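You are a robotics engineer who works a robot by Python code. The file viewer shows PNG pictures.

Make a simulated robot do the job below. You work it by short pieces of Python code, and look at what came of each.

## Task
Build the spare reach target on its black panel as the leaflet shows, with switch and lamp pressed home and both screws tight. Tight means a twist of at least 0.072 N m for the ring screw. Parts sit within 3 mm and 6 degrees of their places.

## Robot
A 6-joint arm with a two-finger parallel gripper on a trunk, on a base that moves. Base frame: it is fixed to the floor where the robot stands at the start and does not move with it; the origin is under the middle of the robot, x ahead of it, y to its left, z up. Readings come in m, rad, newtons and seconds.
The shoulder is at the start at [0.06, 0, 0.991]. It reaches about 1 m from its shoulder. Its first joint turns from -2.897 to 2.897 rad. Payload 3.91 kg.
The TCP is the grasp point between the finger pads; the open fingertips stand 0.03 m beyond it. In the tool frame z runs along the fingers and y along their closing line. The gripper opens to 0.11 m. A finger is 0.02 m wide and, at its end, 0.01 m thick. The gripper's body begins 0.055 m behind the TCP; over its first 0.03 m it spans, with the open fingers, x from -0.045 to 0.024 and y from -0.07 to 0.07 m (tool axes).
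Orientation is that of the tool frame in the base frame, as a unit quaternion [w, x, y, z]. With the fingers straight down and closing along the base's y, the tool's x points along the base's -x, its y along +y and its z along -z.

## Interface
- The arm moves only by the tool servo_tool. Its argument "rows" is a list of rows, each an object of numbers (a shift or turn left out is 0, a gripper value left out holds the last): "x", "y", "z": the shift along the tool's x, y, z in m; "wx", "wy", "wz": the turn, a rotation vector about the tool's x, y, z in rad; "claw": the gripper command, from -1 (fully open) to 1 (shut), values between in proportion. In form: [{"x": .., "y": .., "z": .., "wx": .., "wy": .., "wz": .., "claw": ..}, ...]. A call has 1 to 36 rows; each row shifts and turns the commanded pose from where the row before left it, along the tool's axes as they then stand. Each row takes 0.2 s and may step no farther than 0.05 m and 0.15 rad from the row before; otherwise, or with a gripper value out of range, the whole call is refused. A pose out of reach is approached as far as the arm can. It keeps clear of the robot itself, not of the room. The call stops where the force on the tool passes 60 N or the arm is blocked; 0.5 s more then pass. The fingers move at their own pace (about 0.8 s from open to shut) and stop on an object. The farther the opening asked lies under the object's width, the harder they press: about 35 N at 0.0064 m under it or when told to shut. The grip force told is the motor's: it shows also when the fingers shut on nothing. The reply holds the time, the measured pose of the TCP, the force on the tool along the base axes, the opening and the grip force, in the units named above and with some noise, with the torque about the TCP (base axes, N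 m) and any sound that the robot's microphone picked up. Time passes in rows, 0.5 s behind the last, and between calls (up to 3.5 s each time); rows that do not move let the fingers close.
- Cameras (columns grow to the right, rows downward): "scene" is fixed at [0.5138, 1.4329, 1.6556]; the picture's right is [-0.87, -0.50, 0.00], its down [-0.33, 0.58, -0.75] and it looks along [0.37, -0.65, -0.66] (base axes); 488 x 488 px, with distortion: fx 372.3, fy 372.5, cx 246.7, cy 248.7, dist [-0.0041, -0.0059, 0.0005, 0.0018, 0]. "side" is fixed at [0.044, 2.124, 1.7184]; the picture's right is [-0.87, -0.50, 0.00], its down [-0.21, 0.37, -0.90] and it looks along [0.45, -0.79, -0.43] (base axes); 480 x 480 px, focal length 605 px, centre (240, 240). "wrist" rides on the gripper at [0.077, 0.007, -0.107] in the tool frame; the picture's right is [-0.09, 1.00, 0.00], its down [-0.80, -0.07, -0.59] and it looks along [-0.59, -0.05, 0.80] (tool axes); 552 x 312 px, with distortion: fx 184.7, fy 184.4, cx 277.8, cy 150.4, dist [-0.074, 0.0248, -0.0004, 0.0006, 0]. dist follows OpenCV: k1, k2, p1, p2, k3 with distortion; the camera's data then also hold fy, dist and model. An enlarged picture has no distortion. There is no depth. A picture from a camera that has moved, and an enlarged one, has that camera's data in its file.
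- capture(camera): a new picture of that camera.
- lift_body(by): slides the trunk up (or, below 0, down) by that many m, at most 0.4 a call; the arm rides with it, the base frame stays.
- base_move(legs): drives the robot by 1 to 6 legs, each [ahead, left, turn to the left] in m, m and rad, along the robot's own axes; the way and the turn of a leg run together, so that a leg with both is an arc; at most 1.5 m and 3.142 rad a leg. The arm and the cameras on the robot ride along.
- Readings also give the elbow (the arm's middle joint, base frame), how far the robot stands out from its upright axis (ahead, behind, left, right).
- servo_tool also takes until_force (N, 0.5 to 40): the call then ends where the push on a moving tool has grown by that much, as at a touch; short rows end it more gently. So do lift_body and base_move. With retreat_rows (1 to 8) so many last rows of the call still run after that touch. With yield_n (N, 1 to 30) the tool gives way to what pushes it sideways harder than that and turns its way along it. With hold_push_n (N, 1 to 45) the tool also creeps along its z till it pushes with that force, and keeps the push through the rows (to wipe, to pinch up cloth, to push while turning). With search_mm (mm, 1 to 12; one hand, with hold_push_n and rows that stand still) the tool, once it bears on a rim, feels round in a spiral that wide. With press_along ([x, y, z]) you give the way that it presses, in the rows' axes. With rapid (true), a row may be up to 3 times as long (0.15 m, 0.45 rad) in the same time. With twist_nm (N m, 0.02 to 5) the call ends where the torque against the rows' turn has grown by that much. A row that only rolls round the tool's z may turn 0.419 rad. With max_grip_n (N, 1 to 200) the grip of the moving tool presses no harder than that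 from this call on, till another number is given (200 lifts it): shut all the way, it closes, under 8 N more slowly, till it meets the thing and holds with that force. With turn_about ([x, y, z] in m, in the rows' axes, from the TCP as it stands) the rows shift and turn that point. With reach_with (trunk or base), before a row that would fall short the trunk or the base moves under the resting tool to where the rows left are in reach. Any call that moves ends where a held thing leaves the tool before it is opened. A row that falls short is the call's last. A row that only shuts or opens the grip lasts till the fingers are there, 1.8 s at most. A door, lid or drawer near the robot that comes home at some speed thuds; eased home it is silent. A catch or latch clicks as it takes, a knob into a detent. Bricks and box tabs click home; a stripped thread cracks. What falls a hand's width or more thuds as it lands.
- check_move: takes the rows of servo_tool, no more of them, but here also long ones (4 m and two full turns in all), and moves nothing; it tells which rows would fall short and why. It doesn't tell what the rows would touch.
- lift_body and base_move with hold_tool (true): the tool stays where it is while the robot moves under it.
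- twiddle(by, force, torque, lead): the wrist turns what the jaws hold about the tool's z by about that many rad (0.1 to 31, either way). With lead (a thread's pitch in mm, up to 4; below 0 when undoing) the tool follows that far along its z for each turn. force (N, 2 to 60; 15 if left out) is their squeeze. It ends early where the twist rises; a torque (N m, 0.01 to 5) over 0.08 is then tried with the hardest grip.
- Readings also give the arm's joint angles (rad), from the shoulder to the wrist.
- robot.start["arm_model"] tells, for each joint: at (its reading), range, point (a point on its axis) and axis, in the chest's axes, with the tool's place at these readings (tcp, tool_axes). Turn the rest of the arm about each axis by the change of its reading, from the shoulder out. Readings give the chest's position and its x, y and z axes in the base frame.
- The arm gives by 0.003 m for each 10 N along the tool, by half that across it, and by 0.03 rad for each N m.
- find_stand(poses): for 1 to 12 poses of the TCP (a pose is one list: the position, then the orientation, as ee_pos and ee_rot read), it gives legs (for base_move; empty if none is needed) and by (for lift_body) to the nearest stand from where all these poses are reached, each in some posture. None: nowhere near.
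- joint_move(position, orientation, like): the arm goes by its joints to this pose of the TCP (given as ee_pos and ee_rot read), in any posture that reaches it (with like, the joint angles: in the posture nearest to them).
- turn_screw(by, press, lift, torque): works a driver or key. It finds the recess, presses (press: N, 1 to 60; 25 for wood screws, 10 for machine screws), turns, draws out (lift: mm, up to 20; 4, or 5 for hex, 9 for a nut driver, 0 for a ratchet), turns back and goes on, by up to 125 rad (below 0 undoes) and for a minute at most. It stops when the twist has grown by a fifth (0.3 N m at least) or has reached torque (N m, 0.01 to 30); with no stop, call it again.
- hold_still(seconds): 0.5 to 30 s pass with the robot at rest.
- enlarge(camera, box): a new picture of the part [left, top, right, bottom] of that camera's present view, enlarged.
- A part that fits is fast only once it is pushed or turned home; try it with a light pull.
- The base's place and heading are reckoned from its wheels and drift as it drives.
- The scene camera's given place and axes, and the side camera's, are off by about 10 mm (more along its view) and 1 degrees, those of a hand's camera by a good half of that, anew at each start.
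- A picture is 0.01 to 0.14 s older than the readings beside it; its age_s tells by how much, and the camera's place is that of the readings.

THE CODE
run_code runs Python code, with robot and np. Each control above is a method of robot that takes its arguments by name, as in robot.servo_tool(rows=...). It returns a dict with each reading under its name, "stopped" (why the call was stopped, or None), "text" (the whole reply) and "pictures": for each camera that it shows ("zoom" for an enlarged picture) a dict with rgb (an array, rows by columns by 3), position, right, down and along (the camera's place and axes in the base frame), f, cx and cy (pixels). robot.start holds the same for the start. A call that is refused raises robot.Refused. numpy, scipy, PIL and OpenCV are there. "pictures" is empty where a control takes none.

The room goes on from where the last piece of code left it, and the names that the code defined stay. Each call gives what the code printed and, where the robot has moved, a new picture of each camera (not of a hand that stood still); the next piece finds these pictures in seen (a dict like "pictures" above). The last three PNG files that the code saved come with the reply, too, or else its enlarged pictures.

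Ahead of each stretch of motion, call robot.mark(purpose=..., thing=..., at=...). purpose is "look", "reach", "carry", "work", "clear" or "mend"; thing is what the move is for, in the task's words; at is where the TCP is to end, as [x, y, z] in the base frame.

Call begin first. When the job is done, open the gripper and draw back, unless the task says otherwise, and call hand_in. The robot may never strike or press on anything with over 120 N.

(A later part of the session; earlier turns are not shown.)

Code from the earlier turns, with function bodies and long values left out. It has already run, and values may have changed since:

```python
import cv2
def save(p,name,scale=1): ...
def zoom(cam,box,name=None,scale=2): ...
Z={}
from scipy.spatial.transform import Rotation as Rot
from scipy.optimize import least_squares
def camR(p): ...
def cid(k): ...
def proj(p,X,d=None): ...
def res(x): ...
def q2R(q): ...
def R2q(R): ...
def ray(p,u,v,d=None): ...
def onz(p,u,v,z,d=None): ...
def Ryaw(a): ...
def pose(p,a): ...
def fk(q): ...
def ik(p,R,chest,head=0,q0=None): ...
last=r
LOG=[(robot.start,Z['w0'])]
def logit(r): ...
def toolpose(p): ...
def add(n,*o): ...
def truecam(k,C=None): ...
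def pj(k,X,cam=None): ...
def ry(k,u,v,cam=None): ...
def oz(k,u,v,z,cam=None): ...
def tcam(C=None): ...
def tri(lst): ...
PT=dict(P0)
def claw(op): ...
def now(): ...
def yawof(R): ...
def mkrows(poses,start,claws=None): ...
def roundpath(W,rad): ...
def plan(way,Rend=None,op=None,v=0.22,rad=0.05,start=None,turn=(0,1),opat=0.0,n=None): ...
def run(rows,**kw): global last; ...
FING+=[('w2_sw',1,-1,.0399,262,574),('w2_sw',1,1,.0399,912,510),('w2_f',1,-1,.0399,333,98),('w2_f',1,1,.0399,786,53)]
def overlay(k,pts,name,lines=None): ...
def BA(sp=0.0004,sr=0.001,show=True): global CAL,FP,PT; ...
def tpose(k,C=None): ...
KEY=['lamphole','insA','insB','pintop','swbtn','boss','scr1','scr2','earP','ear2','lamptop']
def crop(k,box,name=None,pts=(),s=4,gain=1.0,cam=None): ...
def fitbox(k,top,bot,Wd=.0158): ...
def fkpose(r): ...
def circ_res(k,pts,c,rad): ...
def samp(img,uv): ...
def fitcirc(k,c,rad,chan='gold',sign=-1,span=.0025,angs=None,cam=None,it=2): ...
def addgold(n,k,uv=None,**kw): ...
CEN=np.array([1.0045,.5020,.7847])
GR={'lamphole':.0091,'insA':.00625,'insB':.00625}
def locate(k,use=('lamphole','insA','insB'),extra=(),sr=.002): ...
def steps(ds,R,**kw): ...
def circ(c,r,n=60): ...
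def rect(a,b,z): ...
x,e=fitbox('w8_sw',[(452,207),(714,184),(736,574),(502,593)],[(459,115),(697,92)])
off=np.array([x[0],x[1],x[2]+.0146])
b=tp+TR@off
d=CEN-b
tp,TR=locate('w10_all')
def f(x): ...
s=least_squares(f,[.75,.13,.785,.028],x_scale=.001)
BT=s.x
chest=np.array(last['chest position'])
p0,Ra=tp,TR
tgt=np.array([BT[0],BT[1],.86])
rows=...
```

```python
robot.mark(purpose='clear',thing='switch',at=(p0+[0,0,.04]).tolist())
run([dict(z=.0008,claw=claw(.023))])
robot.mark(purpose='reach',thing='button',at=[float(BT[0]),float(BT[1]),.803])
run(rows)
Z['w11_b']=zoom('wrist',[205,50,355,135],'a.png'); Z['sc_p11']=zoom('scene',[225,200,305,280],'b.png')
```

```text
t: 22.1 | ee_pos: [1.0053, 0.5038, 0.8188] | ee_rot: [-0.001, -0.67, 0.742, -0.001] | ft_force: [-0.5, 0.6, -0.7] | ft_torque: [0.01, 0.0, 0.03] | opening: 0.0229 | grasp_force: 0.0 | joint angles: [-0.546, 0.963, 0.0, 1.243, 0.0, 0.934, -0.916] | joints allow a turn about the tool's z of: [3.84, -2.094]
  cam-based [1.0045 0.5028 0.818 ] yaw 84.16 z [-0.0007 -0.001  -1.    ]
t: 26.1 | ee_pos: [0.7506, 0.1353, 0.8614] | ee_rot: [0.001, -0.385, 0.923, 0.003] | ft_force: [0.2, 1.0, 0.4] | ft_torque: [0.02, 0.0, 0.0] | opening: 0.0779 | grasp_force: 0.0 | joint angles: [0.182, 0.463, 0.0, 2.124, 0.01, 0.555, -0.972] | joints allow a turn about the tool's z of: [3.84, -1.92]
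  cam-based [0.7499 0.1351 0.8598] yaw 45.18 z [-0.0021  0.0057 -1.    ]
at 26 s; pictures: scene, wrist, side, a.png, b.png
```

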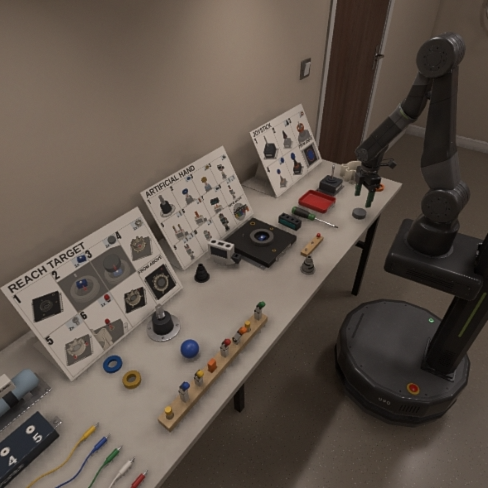

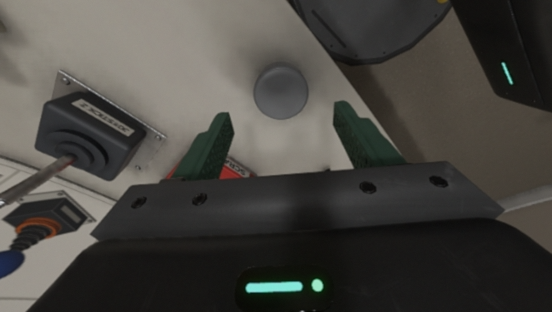

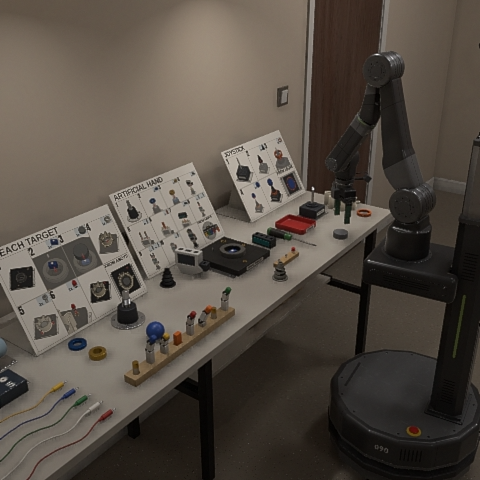

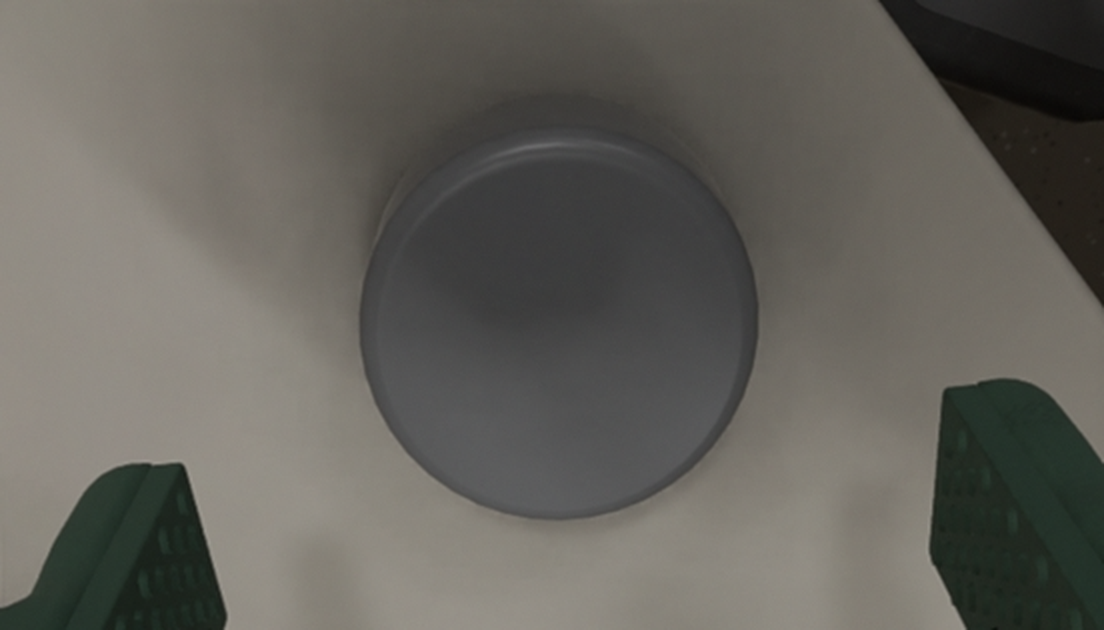

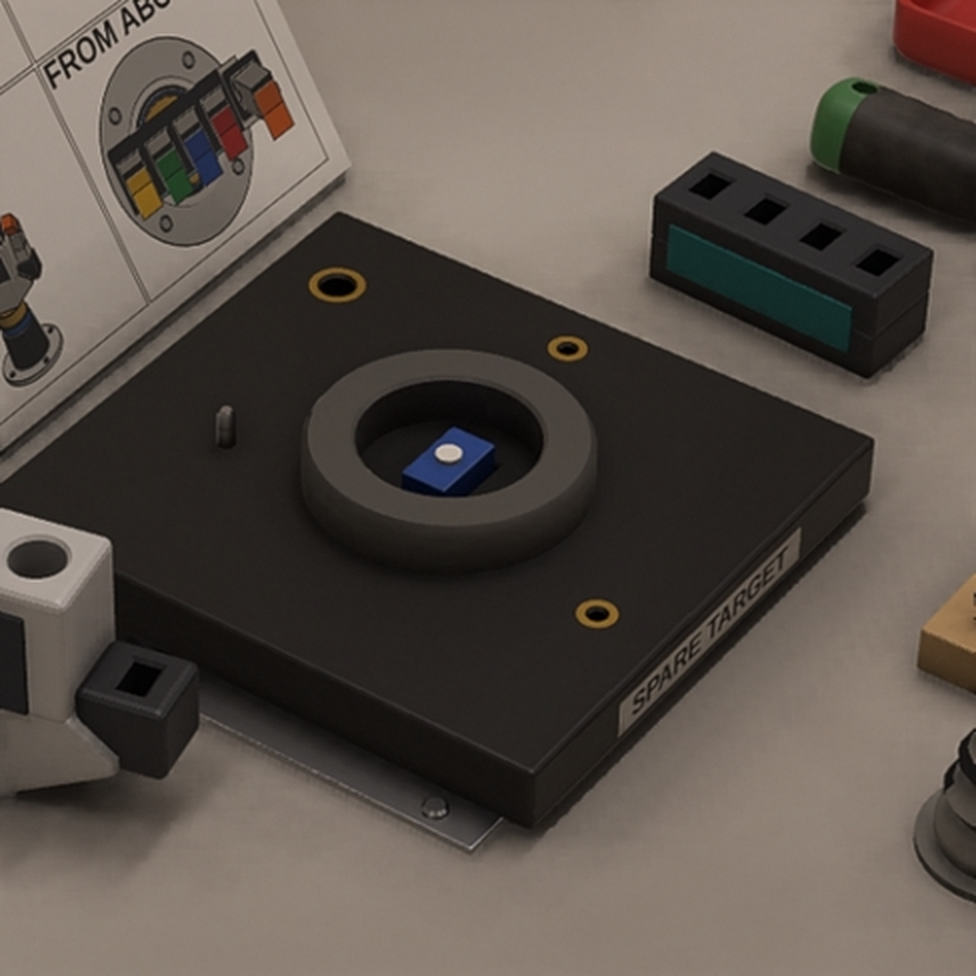

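```python
FING+=[('w11_b',1,-1,.0779,184,463),('w11_b',1,1,.0779,943,388)]
c,r,e,m=fitcirc('w11_b',[BT[0],BT[1],BT[2]-.0012],.0278,'lum',1,.004,angs=range(-55,145,3),it=3); print(c,r,e,m)
tp,TR=tpose('w11_b')
tgt=np.array([c[0],c[1],BT[2]-.0085+.03])
rows=plan([tgt+[0,0,.025],tgt],Ryaw(np.radians(45)),op=.07,v=.12,rad=.02,start=(tp,TR))+[dict(claw=1.0)]
run(rows)
Z['w12_b']=zoom('wrist',[195,75,365,171],'a.png'); Z['sc_b12']=zoom('scene',[320,175,400,255],'b.png')
```

```text
[0.7493 0.1354 0.7803] 0.027465088978923656 2.980374612328654e-05 67
t: 28.2 | ee_pos: [0.7508, 0.135, 0.802] | ee_rot: [-0.001, -0.383, 0.924, 0.0] | ft_force: [0.2, -0.3, -0.2] | ft_torque: [-0.02, -0.01, -0.01] | opening: 0.0526 | grasp_force: 34.8 | joint angles: [0.18, 0.653, 0.0, 2.15, -0.002, 0.337, -0.956] | joints allow a turn about the tool's z of: [3.84, -2.094]
  cam-based [0.7505 0.1342 0.802 ] yaw 44.99 z [-0.0008 -0.0004 -1.    ]
at 28 s; pictures: scene, wrist, side, a.png, b.png
```

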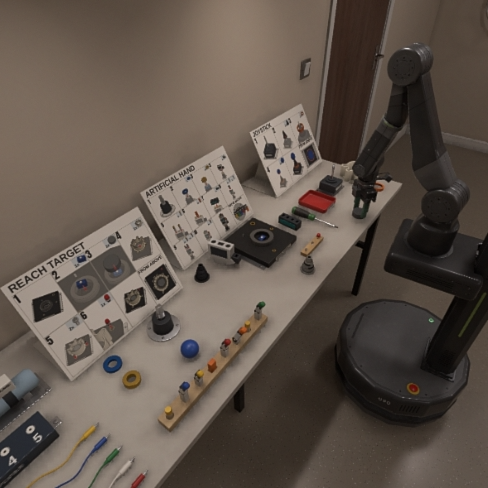

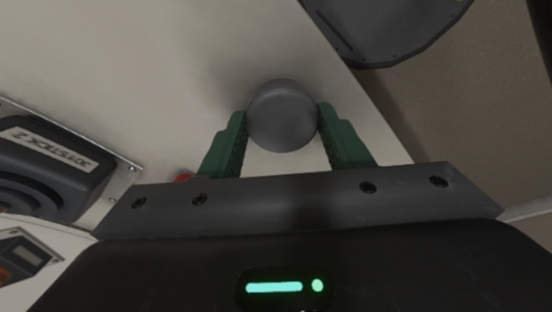

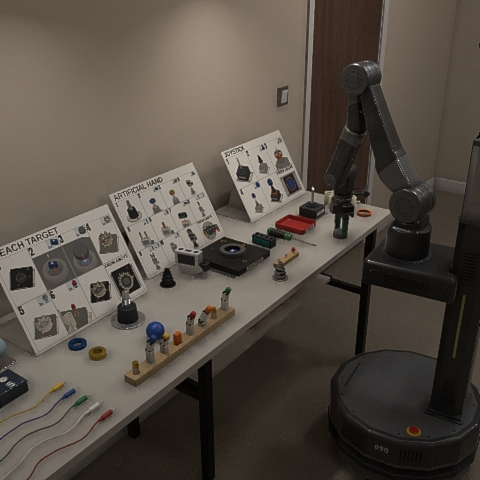

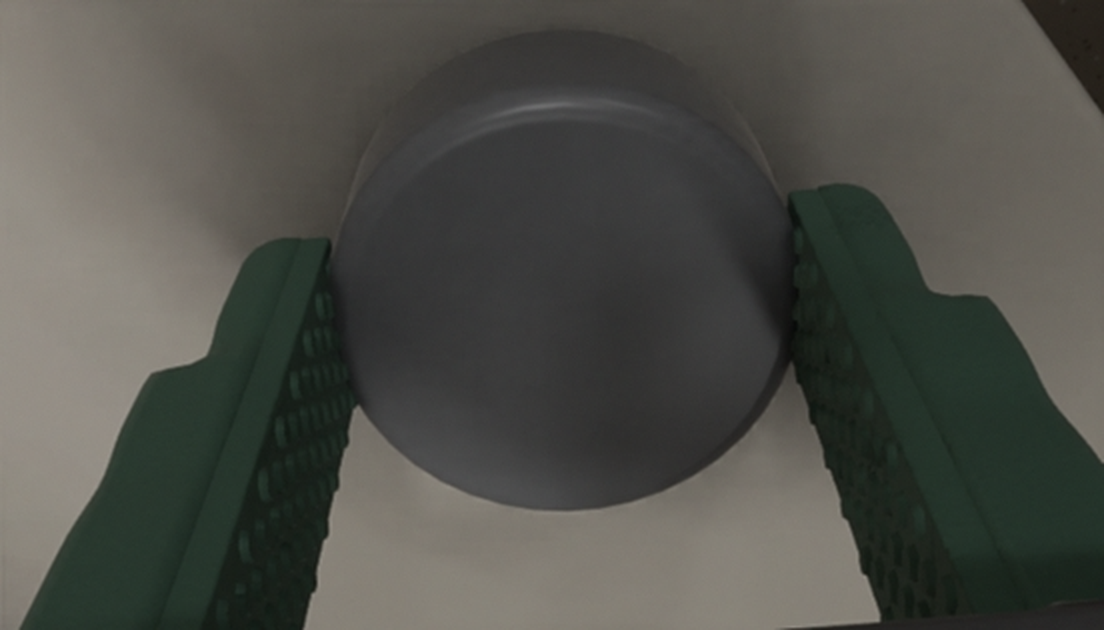

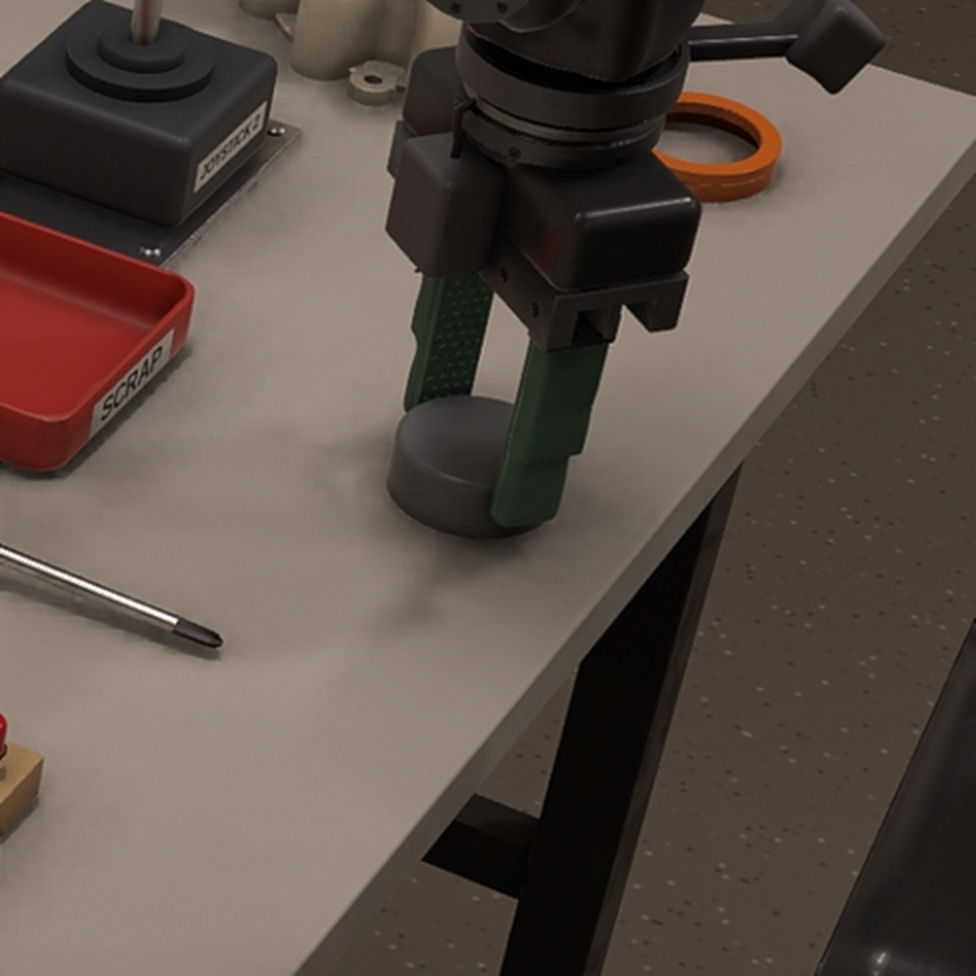

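```python
tc=tcam()
for z in(.020,.021,.022,.023): print(fitcirc('w12_b',[0,0,z],.0275,'lum',1,.003,angs=range(110,250,2),cam=tc,it=3))
for z in(.040,.0415): print(oz('w12_b',555,29,z,tc))
robot.mark(purpose='carry',thing='button',at=[1.0045,.502,.835])
p0,Ra=now(); tgt=np.array([1.0045,.502,.850])
rows=plan([p0+[0,0,.09],tgt+[0,0,.045],tgt],Ryaw(np.radians(60)),rad=.045,start=(p0,Ra),turn=(.1,.9))
run(rows)
Z['w13_all']=zoom('wrist',[110,0,420,177],'a.png'); Z['w13_b']=zoom('wrist',[195,60,365,156],'b.png'); Z['sc_p13']=zoom('scene',[222,190,302,270],'c.png')
tp,TR=locate('w13_all')
```

```text
(array([0.0003, 0.    , 0.02  ]), np.float64(0.026915262033918856), 3.292442561836535e-05, 70)
(array([-0.0003,  0.    ,  0.021 ]), np.float64(0.027140188672819286), 3.1176685469818874e-05, 70)
(array([-0.0008, -0.    ,  0.022 ]), np.float64(0.02736219147016495), 4.082455341520956e-05, 70)
(array([-0.0014, -0.    ,  0.023 ]), np.float64(0.02758848084998285), 3.9794610629844546e-05, 70)
[0.0278 0.0017 0.04  ]
[0.0274 0.0017 0.0415]
t: 32.6 | ee_pos: [1.0039, 0.5019, 0.852] | ee_rot: [0.0, -0.498, 0.867, -0.004] | ft_force: [0.4, -0.9, -0.3] | ft_torque: [-0.05, -0.02, -0.01] | opening: 0.0526 | grasp_force: 34.7 | joint angles: [-0.55, 0.908, 0.0, 1.237, -0.009, 0.993, -0.482] | joints allow a turn about the tool's z of: [3.491, -2.443]
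  cam-based [1.003  0.5023 0.8502] yaw 59.77 z [ 0.003  -0.0075 -1.    ]
located [1.0027 0.5025 0.8509] yaw 59.68 [ 0.0026 -0.0073 -1.    ] tip [1.0027 0.5023 0.8209] res [-0.1244 -0.1873  0.0903 -0.1332  0.0896  0.4166]
at 33 s; pictures: scene, wrist, side, a.png, b.png, c.png
```

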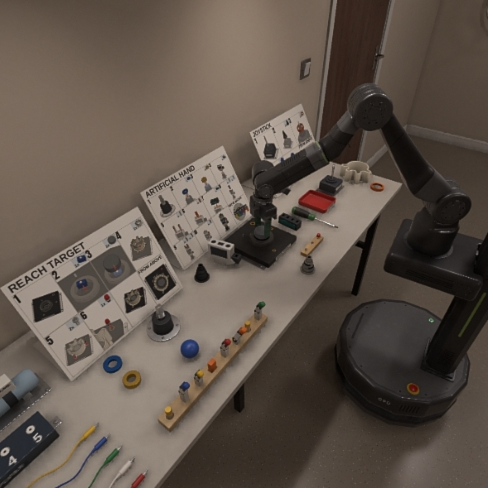

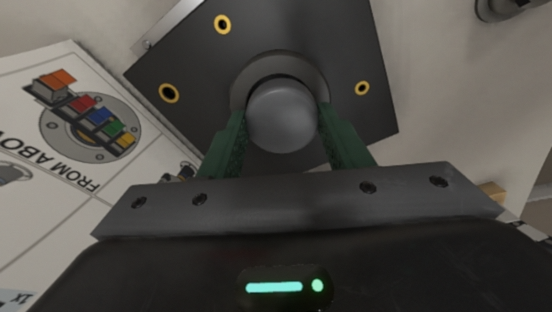

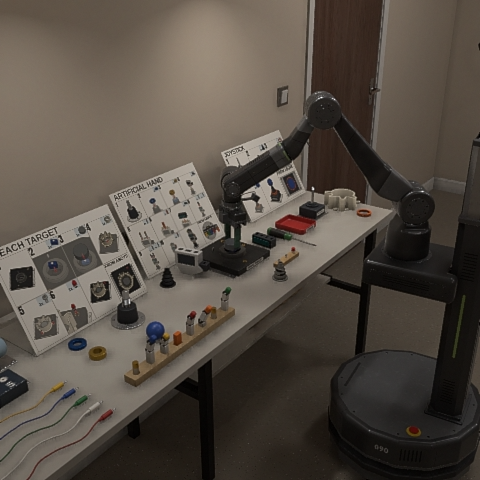

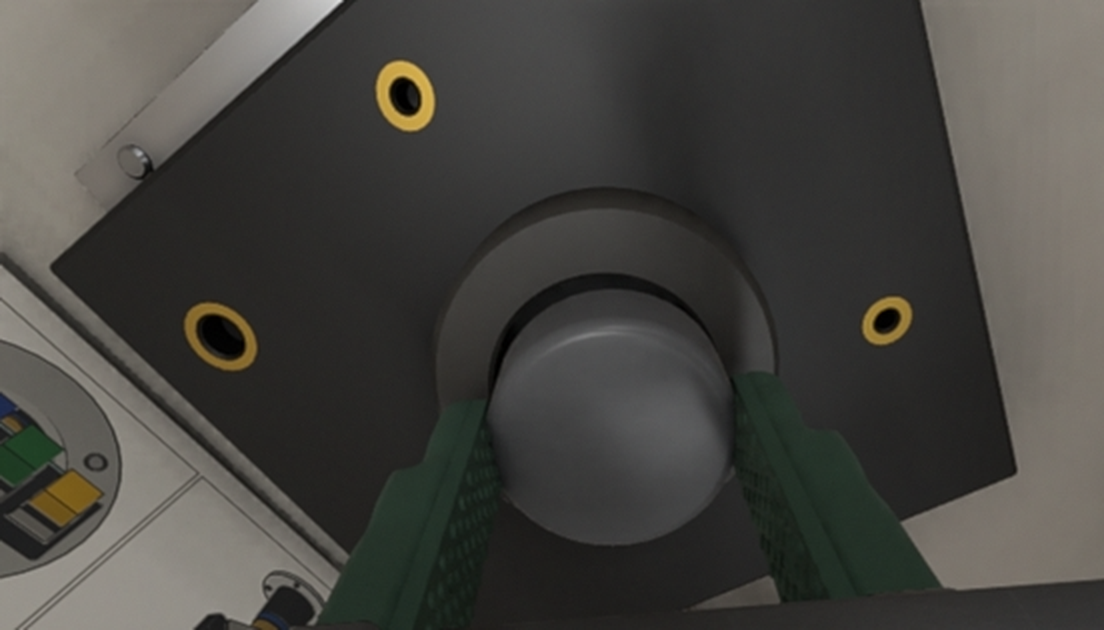

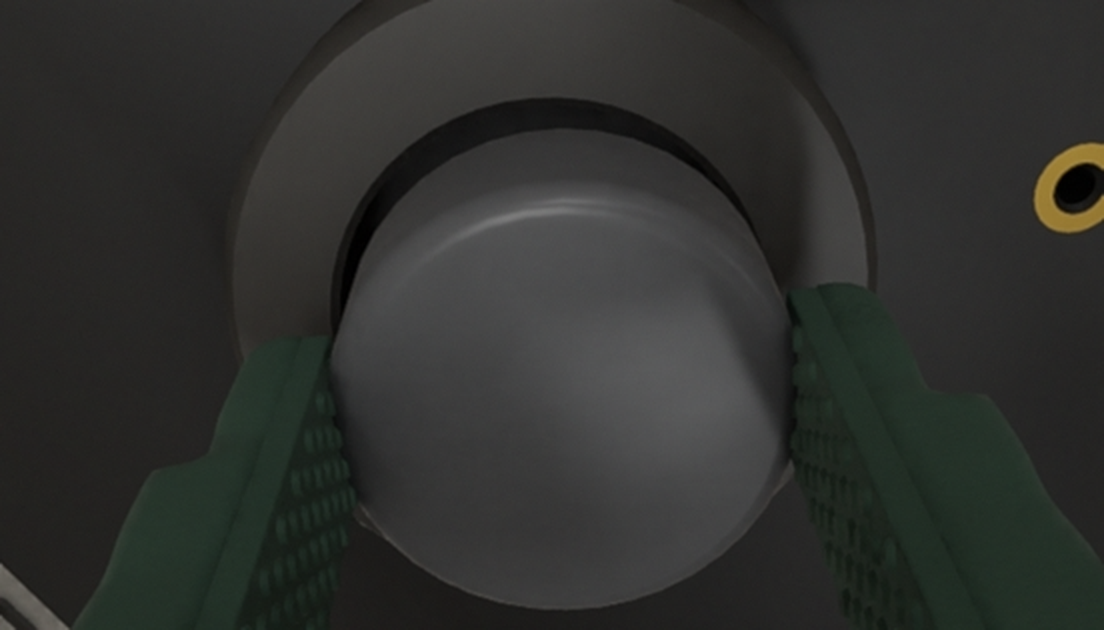

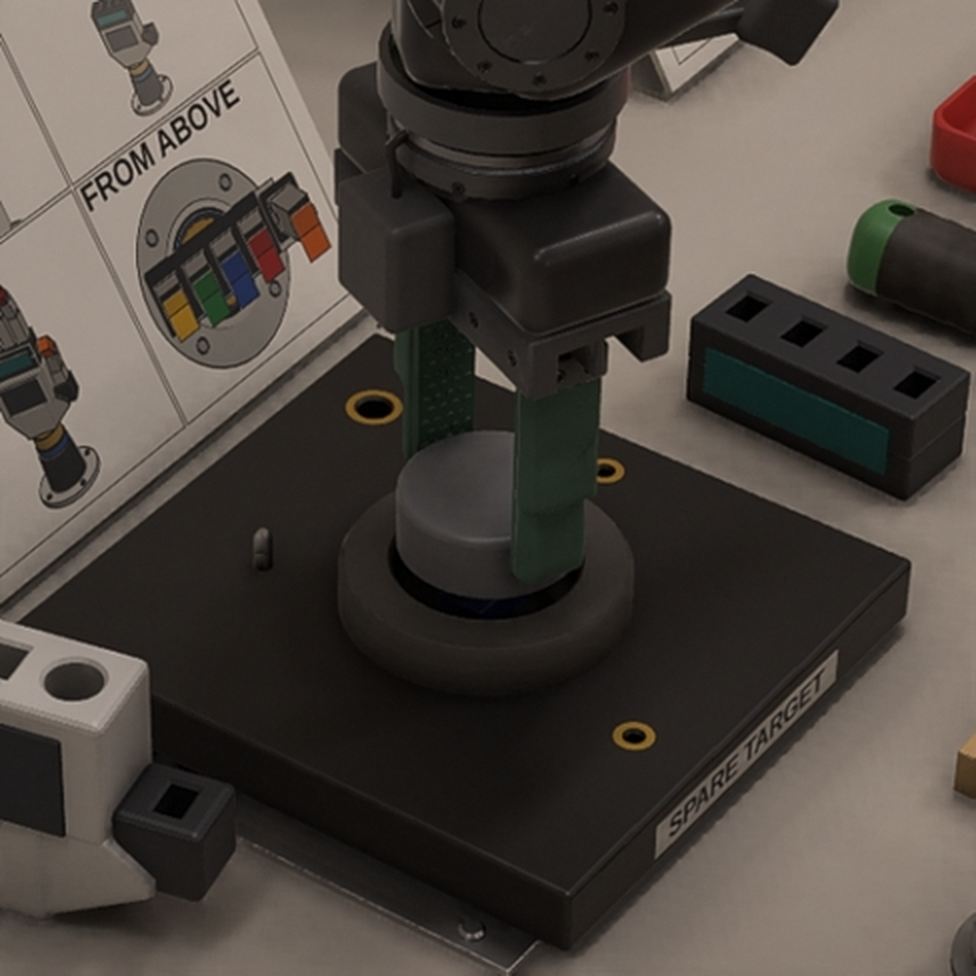

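```python
NV=[13]
def look(box=[110,0,420,177],use=('lamphole','insA','insB'),name=None,**kw):
    NV[0]+=1; k='w%d_all'%NV[0]; Z[k]=zoom('wrist',box,name); return locate(k,use,**kw)
def nudge(tgt,Rg,start,n=2,**kw):
    p0,Ra=start; w=Rot.from_matrix(Ra.T@Rg).as_rotvec()
    return mkrows([(p0+(np.array(tgt)-p0)*t,Ra@Rot.from_rotvec(w*t).as_matrix()) for t in np.arange(1,n+1)/n],start)
Rg=Ryaw(np.radians(60))
run(nudge([1.0043,.5020,.8455],Rg,(tp,TR)))
tp,TR=look(); b=tp+TR[:,2]*.0415; d=CEN-b; print(b,d)
if np.hypot(*d[:2])<.0015:
    run(steps([[d[0]*.7,d[1]*.7,-.0015]]+[[0,0,-.002]]*3+[[0,0,-.001]]*7,TR),until_force=2.5)
    tp,TR=look(name='a.png'); print(tp+TR[:,2]*.0415)
Z['sc_p15']=zoom('scene',[222,190,302,270],'c.png')
```

```text
t: 33.3 | ee_pos: [1.0061, 0.5014, 0.8467] | ee_rot: [-0.001, -0.502, 0.865, 0.001] | ft_force: [0.2, 0.7, -1.1] | ft_torque: [-0.01, 0.0, 0.0] | opening: 0.0526 | grasp_force: 34.2 | joint angles: [-0.543, 0.92, 0.0, 1.23, 0.002, 0.991, -0.503] | joints allow a turn about the tool's z of: [3.491, -2.443]
  cam-based [1.0053 0.5008 0.8467] yaw 60.31 z [-0.0043 -0.0027 -1.    ]
located [1.0052 0.5015 0.8458] yaw 60.19 [-0.0044 -0.0022 -1.    ] tip [1.005  0.5014 0.8158] res [-0.0585 -0.2143  0.3911 -0.1585 -0.3391  0.3716]
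[1.005  0.5014 0.8043] [-0.0005  0.0006 -0.0196]
t: 35.4 | ee_pos: [1.004, 0.5023, 0.838] | ee_rot: [-0.001, -0.502, 0.865, 0.0] | ft_force: [-0.9, -1.7, 1.2] | ft_torque: [-0.05, -0.01, -0.05] | opening: 0.0526 | grasp_force: 35.3 | joint angles: [-0.546, 0.932, 0.0, 1.236, 0.0, 0.974, -0.497] | joints allow a turn about the tool's z of: [3.491, -2.443] | stopped in row 8: the force on the tool changed by as much as was asked; the commanded pose now lies on the row's line, as far along as the tool got
  cam-based [1.0035 0.5017 0.8376] yaw 60.25 z [-0.0027 -0.0035 -1.    ]
located [1.004  0.5024 0.8371] yaw 60.16 [-0.0028 -0.0031 -1.    ] tip [1.0039 0.5023 0.8071] res [-0.073  -0.2608  0.1909  0.0142 -0.1574  0.3154]
[1.0038 0.5023 0.7956]
at 35 s; pictures: scene, wrist, side, a.png, c.png
```

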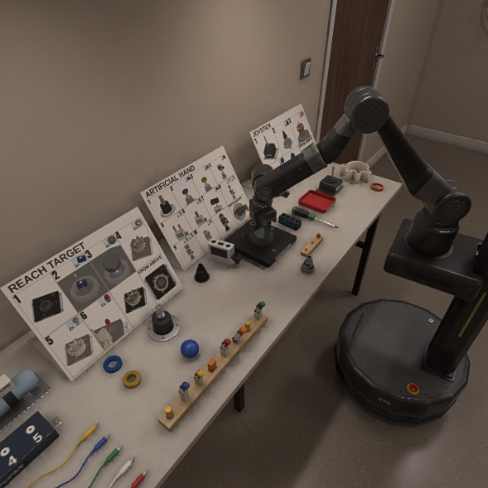

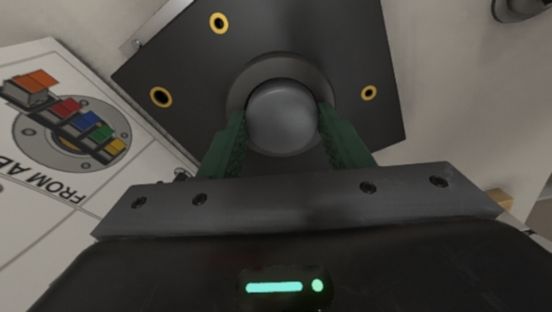

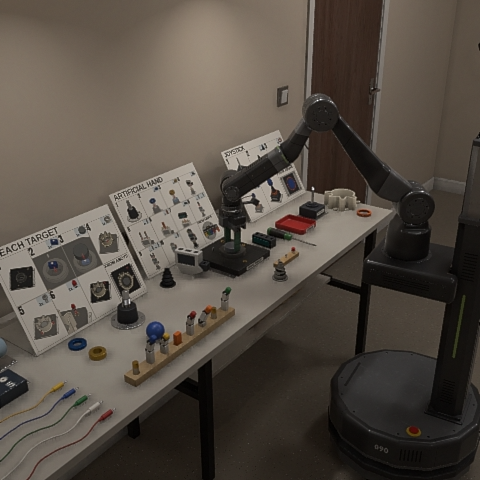

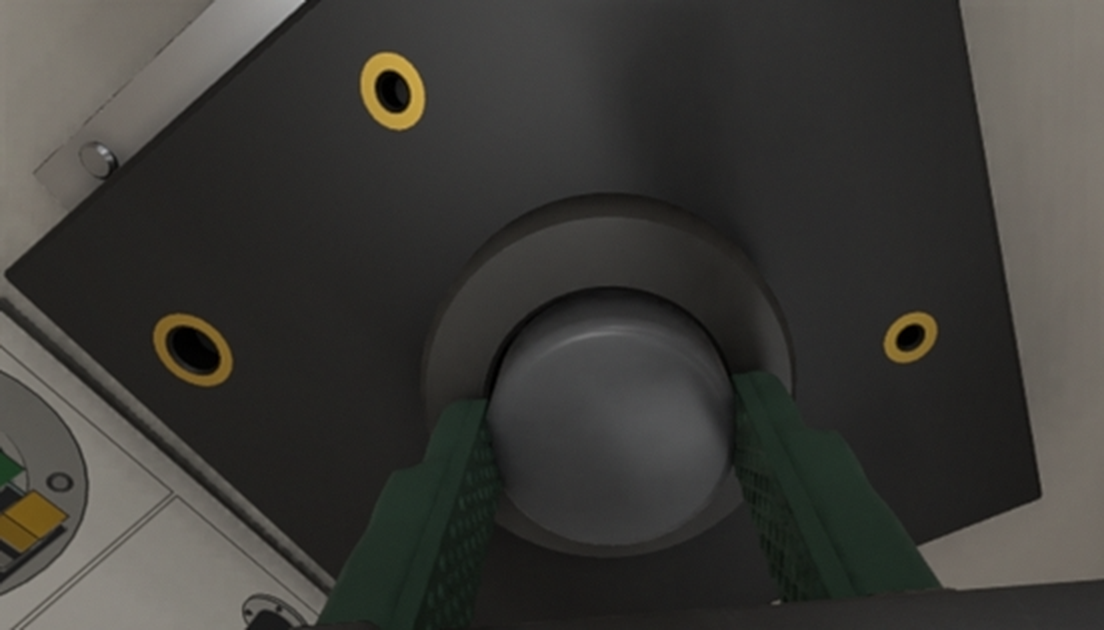

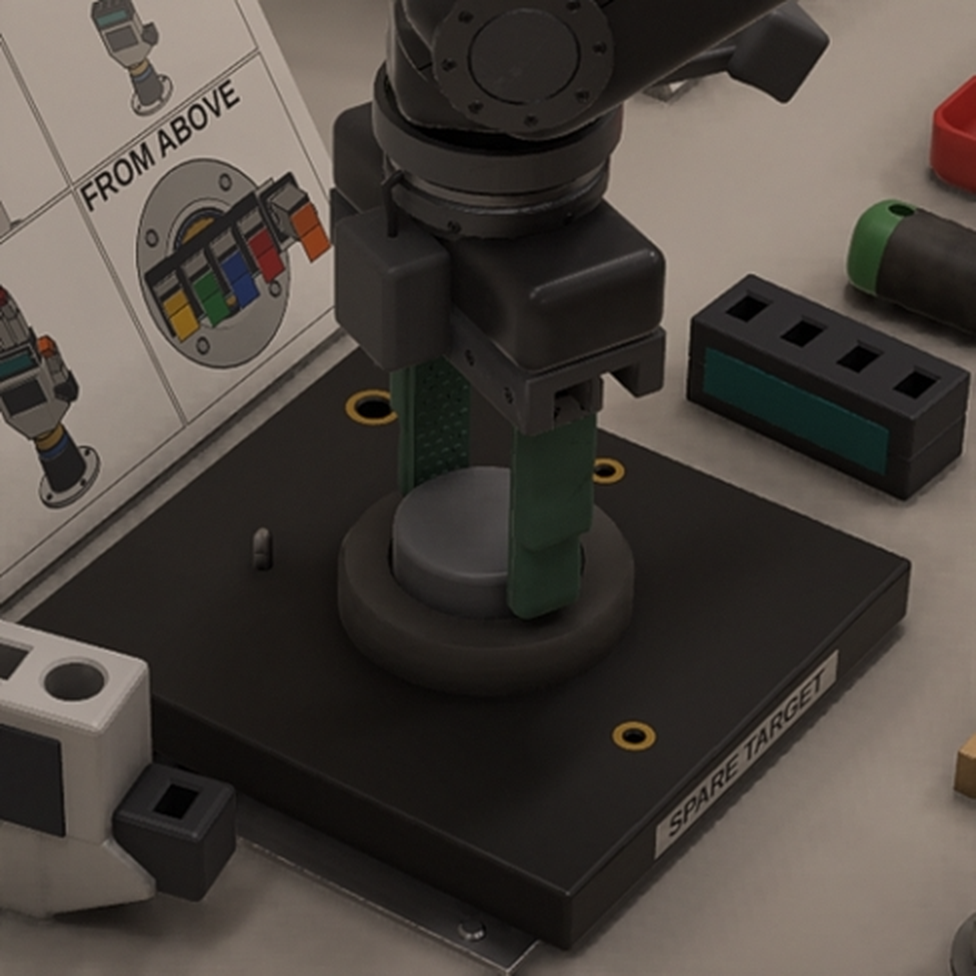

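```python
s=least_squares(lambda x:pj('sc_p11',[1.0046,.5023,x[0]])-[448.5,453.5],[.79]); print('plunger',s.x,s.fun)
def ortho(k,c,z,half=.1,n=800,cam=None,gain=1):
    g=np.linspace(half,-half,n); X,Y=np.meshgrid(c[0]+g,c[1]+g,indexing='ij')
    U=pj(k,np.stack([X,Y,0*X+z],-1),cam)/2-.5
    return np.clip(cv2.remap(np.ascontiguousarray(Z[k]['rgb']).astype('uint8'),U[...,0].astype('f4'),U[...,1].astype('f4'),cv2.INTER_CUBIC)*float(gain),0,255).astype('uint8')
print('lobe tops',tri([('sc_ring',537,401),('sd_ring',452,349)]),tri([('sc_ring',520,227),('sd_ring',450,228)]))
def fit2d(A,B):
    A=np.array(A)[:,:2];B=np.array(B)[:,:2]; a=A-A.mean(0); b=B-B.mean(0)
    th=np.arctan2((a[:,0]*b[:,1]-a[:,1]*b[:,0]).sum(),(a*b).sum()); M=np.array([[np.cos(th),-np.sin(th)],[np.sin(th),np.cos(th)]]); return th,M,B.mean(0)-M@A.mean(0)
th,M,t=fit2d([PT['pintop'],PT['insB']],[PT['earP'],PT['ear2']]); RC=M@CEN[:2]+t; print(np.degrees(th),RC)
for n in['pintop','insA','insB']: d=PT[n]-CEN; print(n,np.hypot(*d[:2]),np.degrees(np.arctan2(d[1],d[0])))
save(np.vstack([np.hstack([ortho(k,RC,z,.09,400) for k in['w1_ring','sc_ring','sd_ring']]) for z in(.811,.816)]),'a.png')
```

```text
plunger [0.7944] [-0.0362 -0.0011]
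lobe tops [ 0.8361 -0.1033  0.8148] [ 0.8776 -0.2097  0.8183]
72.65912567357312 [ 0.8616 -0.1695]
pintop 0.06986891566081929 15.527258147890803
insA 0.07588655862007913 -90.84391136744888
insB 0.07600046195355137 153.95581249547672
at 35 s; pictures: a.png
```

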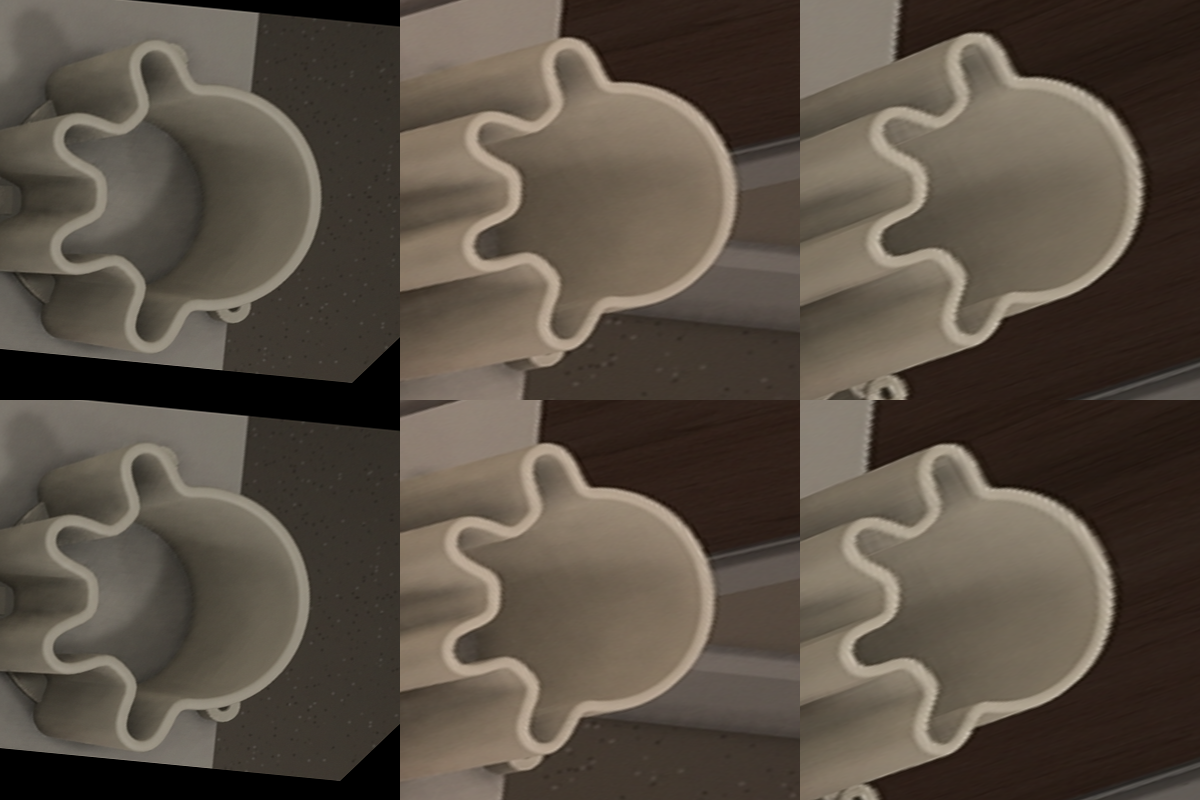

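```python
robot.mark(purpose='clear',thing='button',at=(tp+[0,0,.04]).tolist())
pa=np.radians(15.5)+th; g=RC-.0467*np.array([np.cos(pa),np.sin(pa)]); print(g,np.degrees(pa))
tgt=np.array([g[0],g[1],.875])
rows=plan([tp+[0,0,.10],[.85,0.02,.965],tgt+[0,0,.07],tgt],Ryaw(pa-np.pi/2),op=.026,opat=.2,rad=.07,start=(tp,TR),turn=(.08,.92),v=.245)
print(len(rows),robot.check_move(rows=rows)['text'])
run([dict(claw=claw(.066))])
robot.mark(purpose='reach',thing='ring',at=[float(g[0]),float(g[1]),.826])
run(rows)
Z['w16_r']=zoom('wrist',[210,0,490,160],'a.png'); Z['sc_p16']=zoom('scene',[225,200,305,280],'b.png'); Z['sc_r16']=zoom('scene',[320,125,400,205],'c.png')
```

```text
[ 0.8601 -0.2161] 88.15912567357312
22 every row is in reach
t: 36.2 | ee_pos: [1.0037, 0.5028, 0.8381] | ee_rot: [0.002, -0.502, 0.865, -0.001] | ft_force: [0.2, 0.0, 0.1] | mean force: [0.02, -0.67, 0.19] | ft_torque: [0.03, 0.03, 0.0] | opening: 0.0656 | grasp_force: 0.0 | joint angles: [-0.548, 0.93, 0.0, 1.243, -0.002, 0.963, -0.496] | joints allow a turn about the tool's z of: [3.491, -2.443]
  cam-based [1.0039 0.5026 0.8366] yaw 60.23 z [ 0.0025 -0.0005 -1.    ]
t: 41.6 | ee_pos: [0.8605, -0.2151, 0.8698] | ee_rot: [0.003, 0.015, 1.0, 0.006] | ft_force: [-0.4, 0.0, -0.8] | ft_torque: [-0.03, -0.01, -0.04] | opening: 0.0259 | grasp_force: 0.0 | joint angles: [0.777, 0.915, 0.0, 1.157, 0.012, 1.073, -0.745] | joints allow a turn about the tool's z of: [3.665, -2.269]
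  cam-based [ 0.8589 -0.2147  0.8691] yaw -1.78 z [ 0.0028  0.013  -0.9999]
at 42 s; pictures: scene, wrist, side, a.png, b.png, c.png
```

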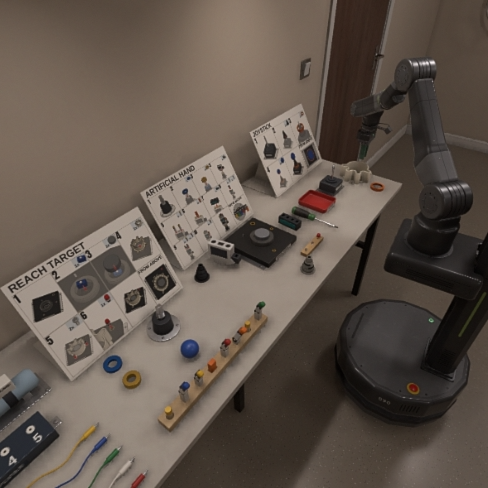

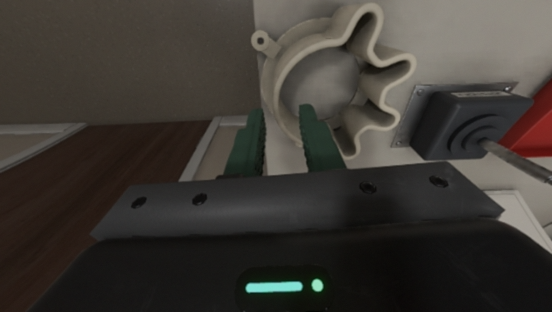

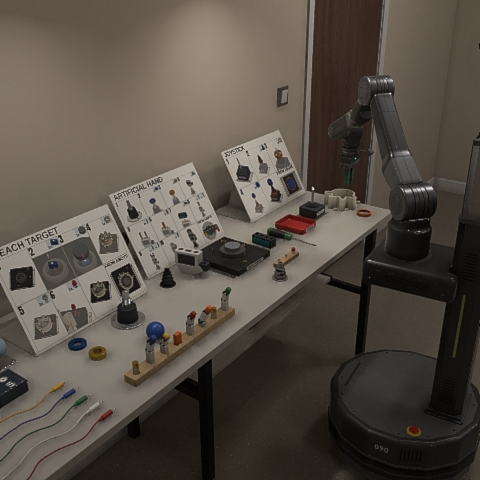

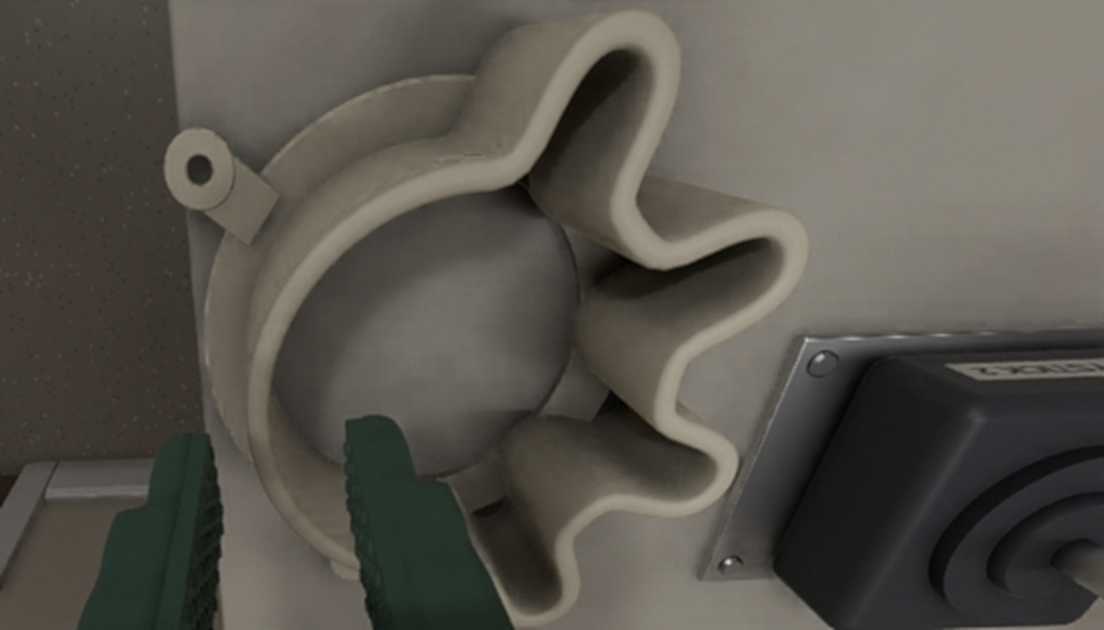

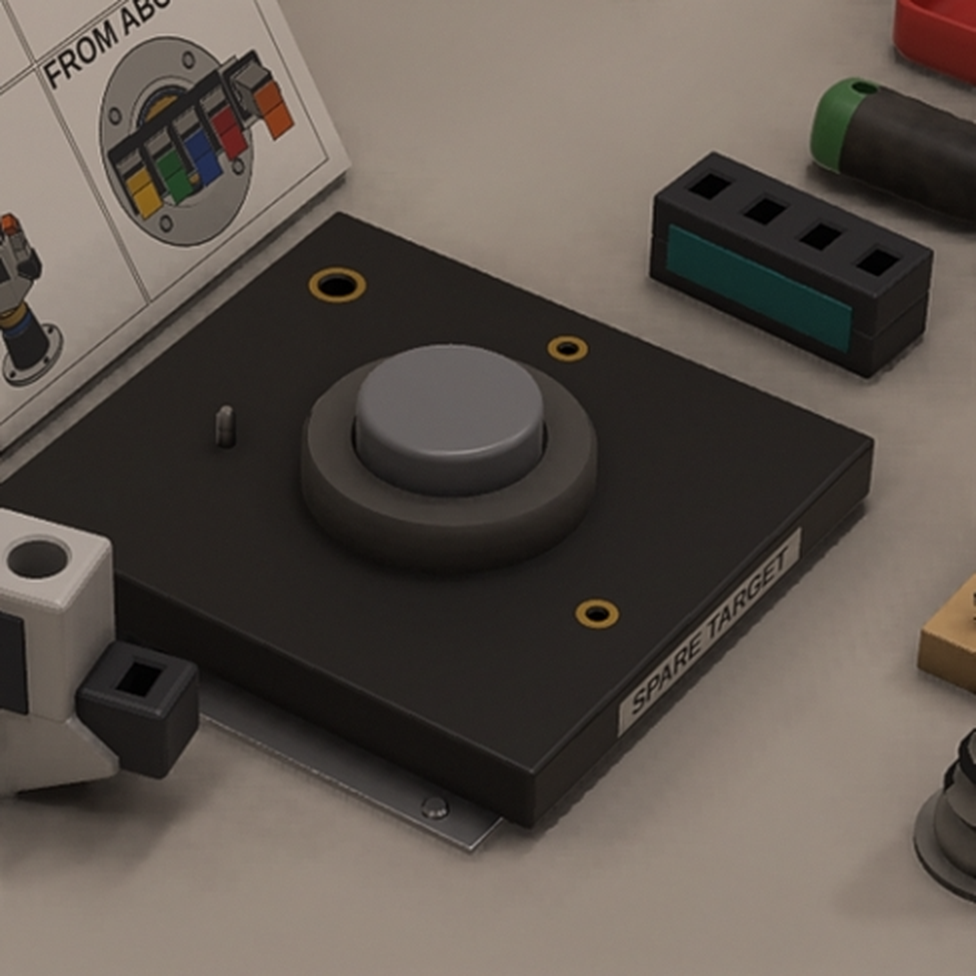

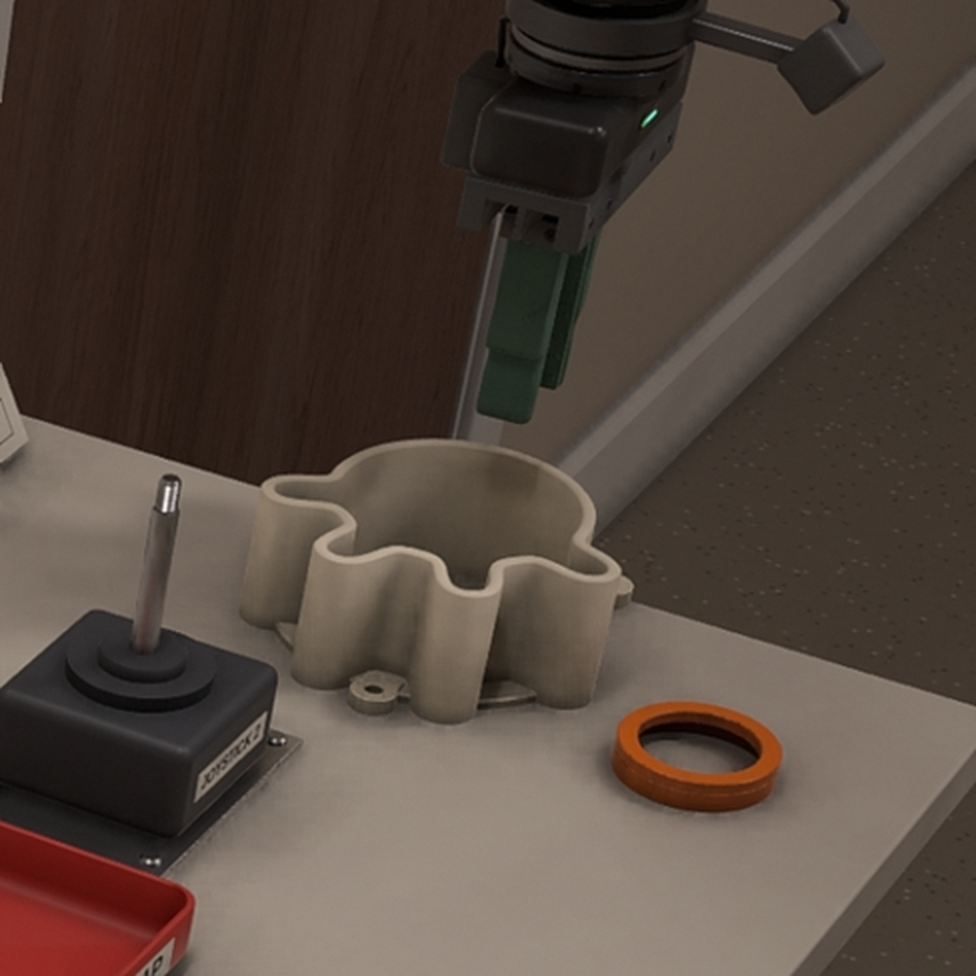

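```python
CR=toolpose(LOG[1][1])[1]
for Ra_,a in [(toolpose(LOG[1][1])[1],84),(toolpose(LOG[2][1])[1],82.1),(toolpose(LOG[3][1])[1],84.3),(tpose('w4_all')[1],84.1),(tpose('w10_all')[1],45),(tpose('w11_b')[1],45),(toolpose(Z['w12_b'])[1],60),(tpose('w13_all')[1],60),(tpose('w15_all')[1],np.degrees(pa)-90)]:
    print('meas start',Ra_[:,2],'%.2f'%yawof(Ra_),'cmd start',CR[:,2],'%.2f'%yawof(CR)); CR=CR@Ra_.T@Ryaw(np.radians(a))
print(CR[:,2],yawof(CR))
add('ear2',('w16_r',198.5,169.5))
add('jb1',('w16_r',823,363),('w1_ring',983,358),('w1_mid',62,298))
for n in GR:
    for k in ['w5_all','w13_all']: addgold(n,k)
BA(.0008,.0025,KEY)
for z in(.814,.815,.816): print(fitcirc('w16_r',[RC[0],RC[1],z],.0445,'lum',1,.002,angs=range(185,262,1),it=3))
print('flange',fitcirc('w16_r',[RC[0],RC[1],.763],.0625,'lum',-1,.003,angs=list(range(180,218))+list(range(238,275)),it=3))
print('inner bottom',fitcirc('w16_r',[RC[0],RC[1],.761],.0445,'lum',1,.003,angs=list(range(20,130)),it=3))
save(np.hstack([ortho('w16_r',RC,z,.09,600) for z in(.7685,.816)]),'a.png')
```

```text
meas start [-0.0028  0.0007 -1.    ] 0.37 cmd start [-0.0028  0.0007 -1.    ] 0.37
meas start [ 0.0022  0.0004 -1.    ] 84.11 cmd start [-0.  0. -1.] 84.00
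meas start [-0.0039 -0.0016 -1.    ] 82.21 cmd start [-0.0022 -0.0004 -1.    ] 81.99
meas start [ 0.0029  0.0019 -1.    ] 84.12 cmd start [ 0.0017  0.0012 -1.    ] 84.07
meas start [-0.0015 -0.0024 -1.    ] 84.13 cmd start [-0.0012 -0.0007 -1.    ] 84.06
meas start [-0.0021  0.0057 -1.    ] 45.18 cmd start [ 0.0003  0.0018 -1.    ] 44.93
meas start [-0.0008 -0.0004 -1.    ] 44.99 cmd start [ 0.0023 -0.0039 -1.    ] 44.75
meas start [ 0.0026 -0.0073 -1.    ] 59.68 cmd start [ 0.0032 -0.0035 -1.    ] 59.76
meas start [-0.0028 -0.0031 -1.    ] 60.16 cmd start [ 0.0006  0.0038 -1.    ] 60.08
[ 0.0033  0.0069 -1.    ] -1.9273530339561211
lamphole w5_all [129.0704 189.8449] r 0.0091 e 0.00003 n 90
lamphole w13_all [221.0307 337.7187] r 0.0092 e 0.00007 n 90
insA w5_all [548.8806  17.2712] r 0.0062 e 0.00003 n 52
insA w13_all [405.4532  96.875 ] r 0.0063 e 0.00005 n 90
insB w5_all [941.0329 524.3526] r 0.0063 e 0.00004 n 90
insB w13_all [886.9851 321.2453] r 0.0063 e 0.00006 n 90
  fx sc_hand2 [ 0.3876 -0.2034]
  fx sc_hand2 [ 0.1516 -0.0315]
  fx sc_hand2 [-0.3559  0.1567]
  fx sd_hand2 [ 0.9491 -0.4698]
  fx sd_hand2 [ 0.573  -0.3317]
cost 20.250130155364054 n 255 fp [0.0096 0.0008]
sc [-0.0115  0.0228 -0.0003 -0.0168 -0.0124  0.0159] 
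sd [-0.0091 -0.     -0.0107 -0.005  -0.007   0.0051] 
he [-0.0114 -0.0038  0.0076 -0.0026 -0.0051  0.015 ] [0.0003 0.0003 0.0004 0.0015 0.0024 0.0012]
w0 [0.0061 0.0021 0.0002 0.     0.0002 0.0077] 
w1 [ 0.0004 -0.0004 -0.0008 -0.0005 -0.0009 -0.0003] 
w13 [-0.0001  0.0002  0.0004  0.0002  0.0002 -0.0007] 
w16 [-0.0002  0.0002  0.0001  0.0005  0.0001 -0.0018] 
w2 [-0.0003  0.0001 -0.0001  0.0006  0.0009  0.0014] 
w4 [ 0.0008 -0.      0.0004  0.0001 -0.0006  0.0003] 
w5 [-0.0006 -0.0001 -0.0001 -0.      0.0002 -0.    ] 
lamphole [1.0833 0.4338 0.7845] [0.0005 0.0005 0.0006]
insA [1.0038 0.4261 0.7845] [0.0004 0.0004 0.0006]
insB [0.9365 0.5353 0.7845] [0.0005 0.0006 0.0006]
pintop [1.0722 0.5207 0.7976] [0.0006 0.0006 0.0008]
swbtn [1.0644 0.3397 0.7767] [0.0005 0.0005 0.0006]
boss [1.0045 0.5027 0.8013] [0.0016 0.0026 0.0019]
scr1 [0.8359 0.4226 0.784 ] [0.0006 0.0006 0.0007]
scr2 [0.8407 0.4682 0.784 ] [0.0006 0.0006 0.0007]
lamptop [0.8317 0.3759 0.7937] [0.0014 0.0033 0.0023]
earP [ 0.8649 -0.1002  0.7677] [0.0007 0.0008 0.0013]
ear2 [ 0.8103 -0.2265  0.7677] [0.0008 0.0008 0.0013]
(array([ 0.8628, -0.1711,  0.814 ]), np.float64(0.04551747500922345), 4.6754976212294574e-05, 77)
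(array([ 0.8624, -0.1714,  0.815 ]), np.float64(0.0452091818802158), 4.885425651159764e-05, 77)
(array([ 0.862 , -0.1716,  0.816 ]), np.float64(0.04502994006671773), 4.9749233871687615e-05, 77)
flange (array([ 0.8623, -0.1713,  0.763 ]), np.float64(0.06294244405027685), 6.449292242785565e-05, 75)
inner bottom (array([ 0.8635, -0.1704,  0.761 ]), np.float64(0.04636193104336621), 0.00013079649708593738, 110)
at 42 s; pictures: a.png
```

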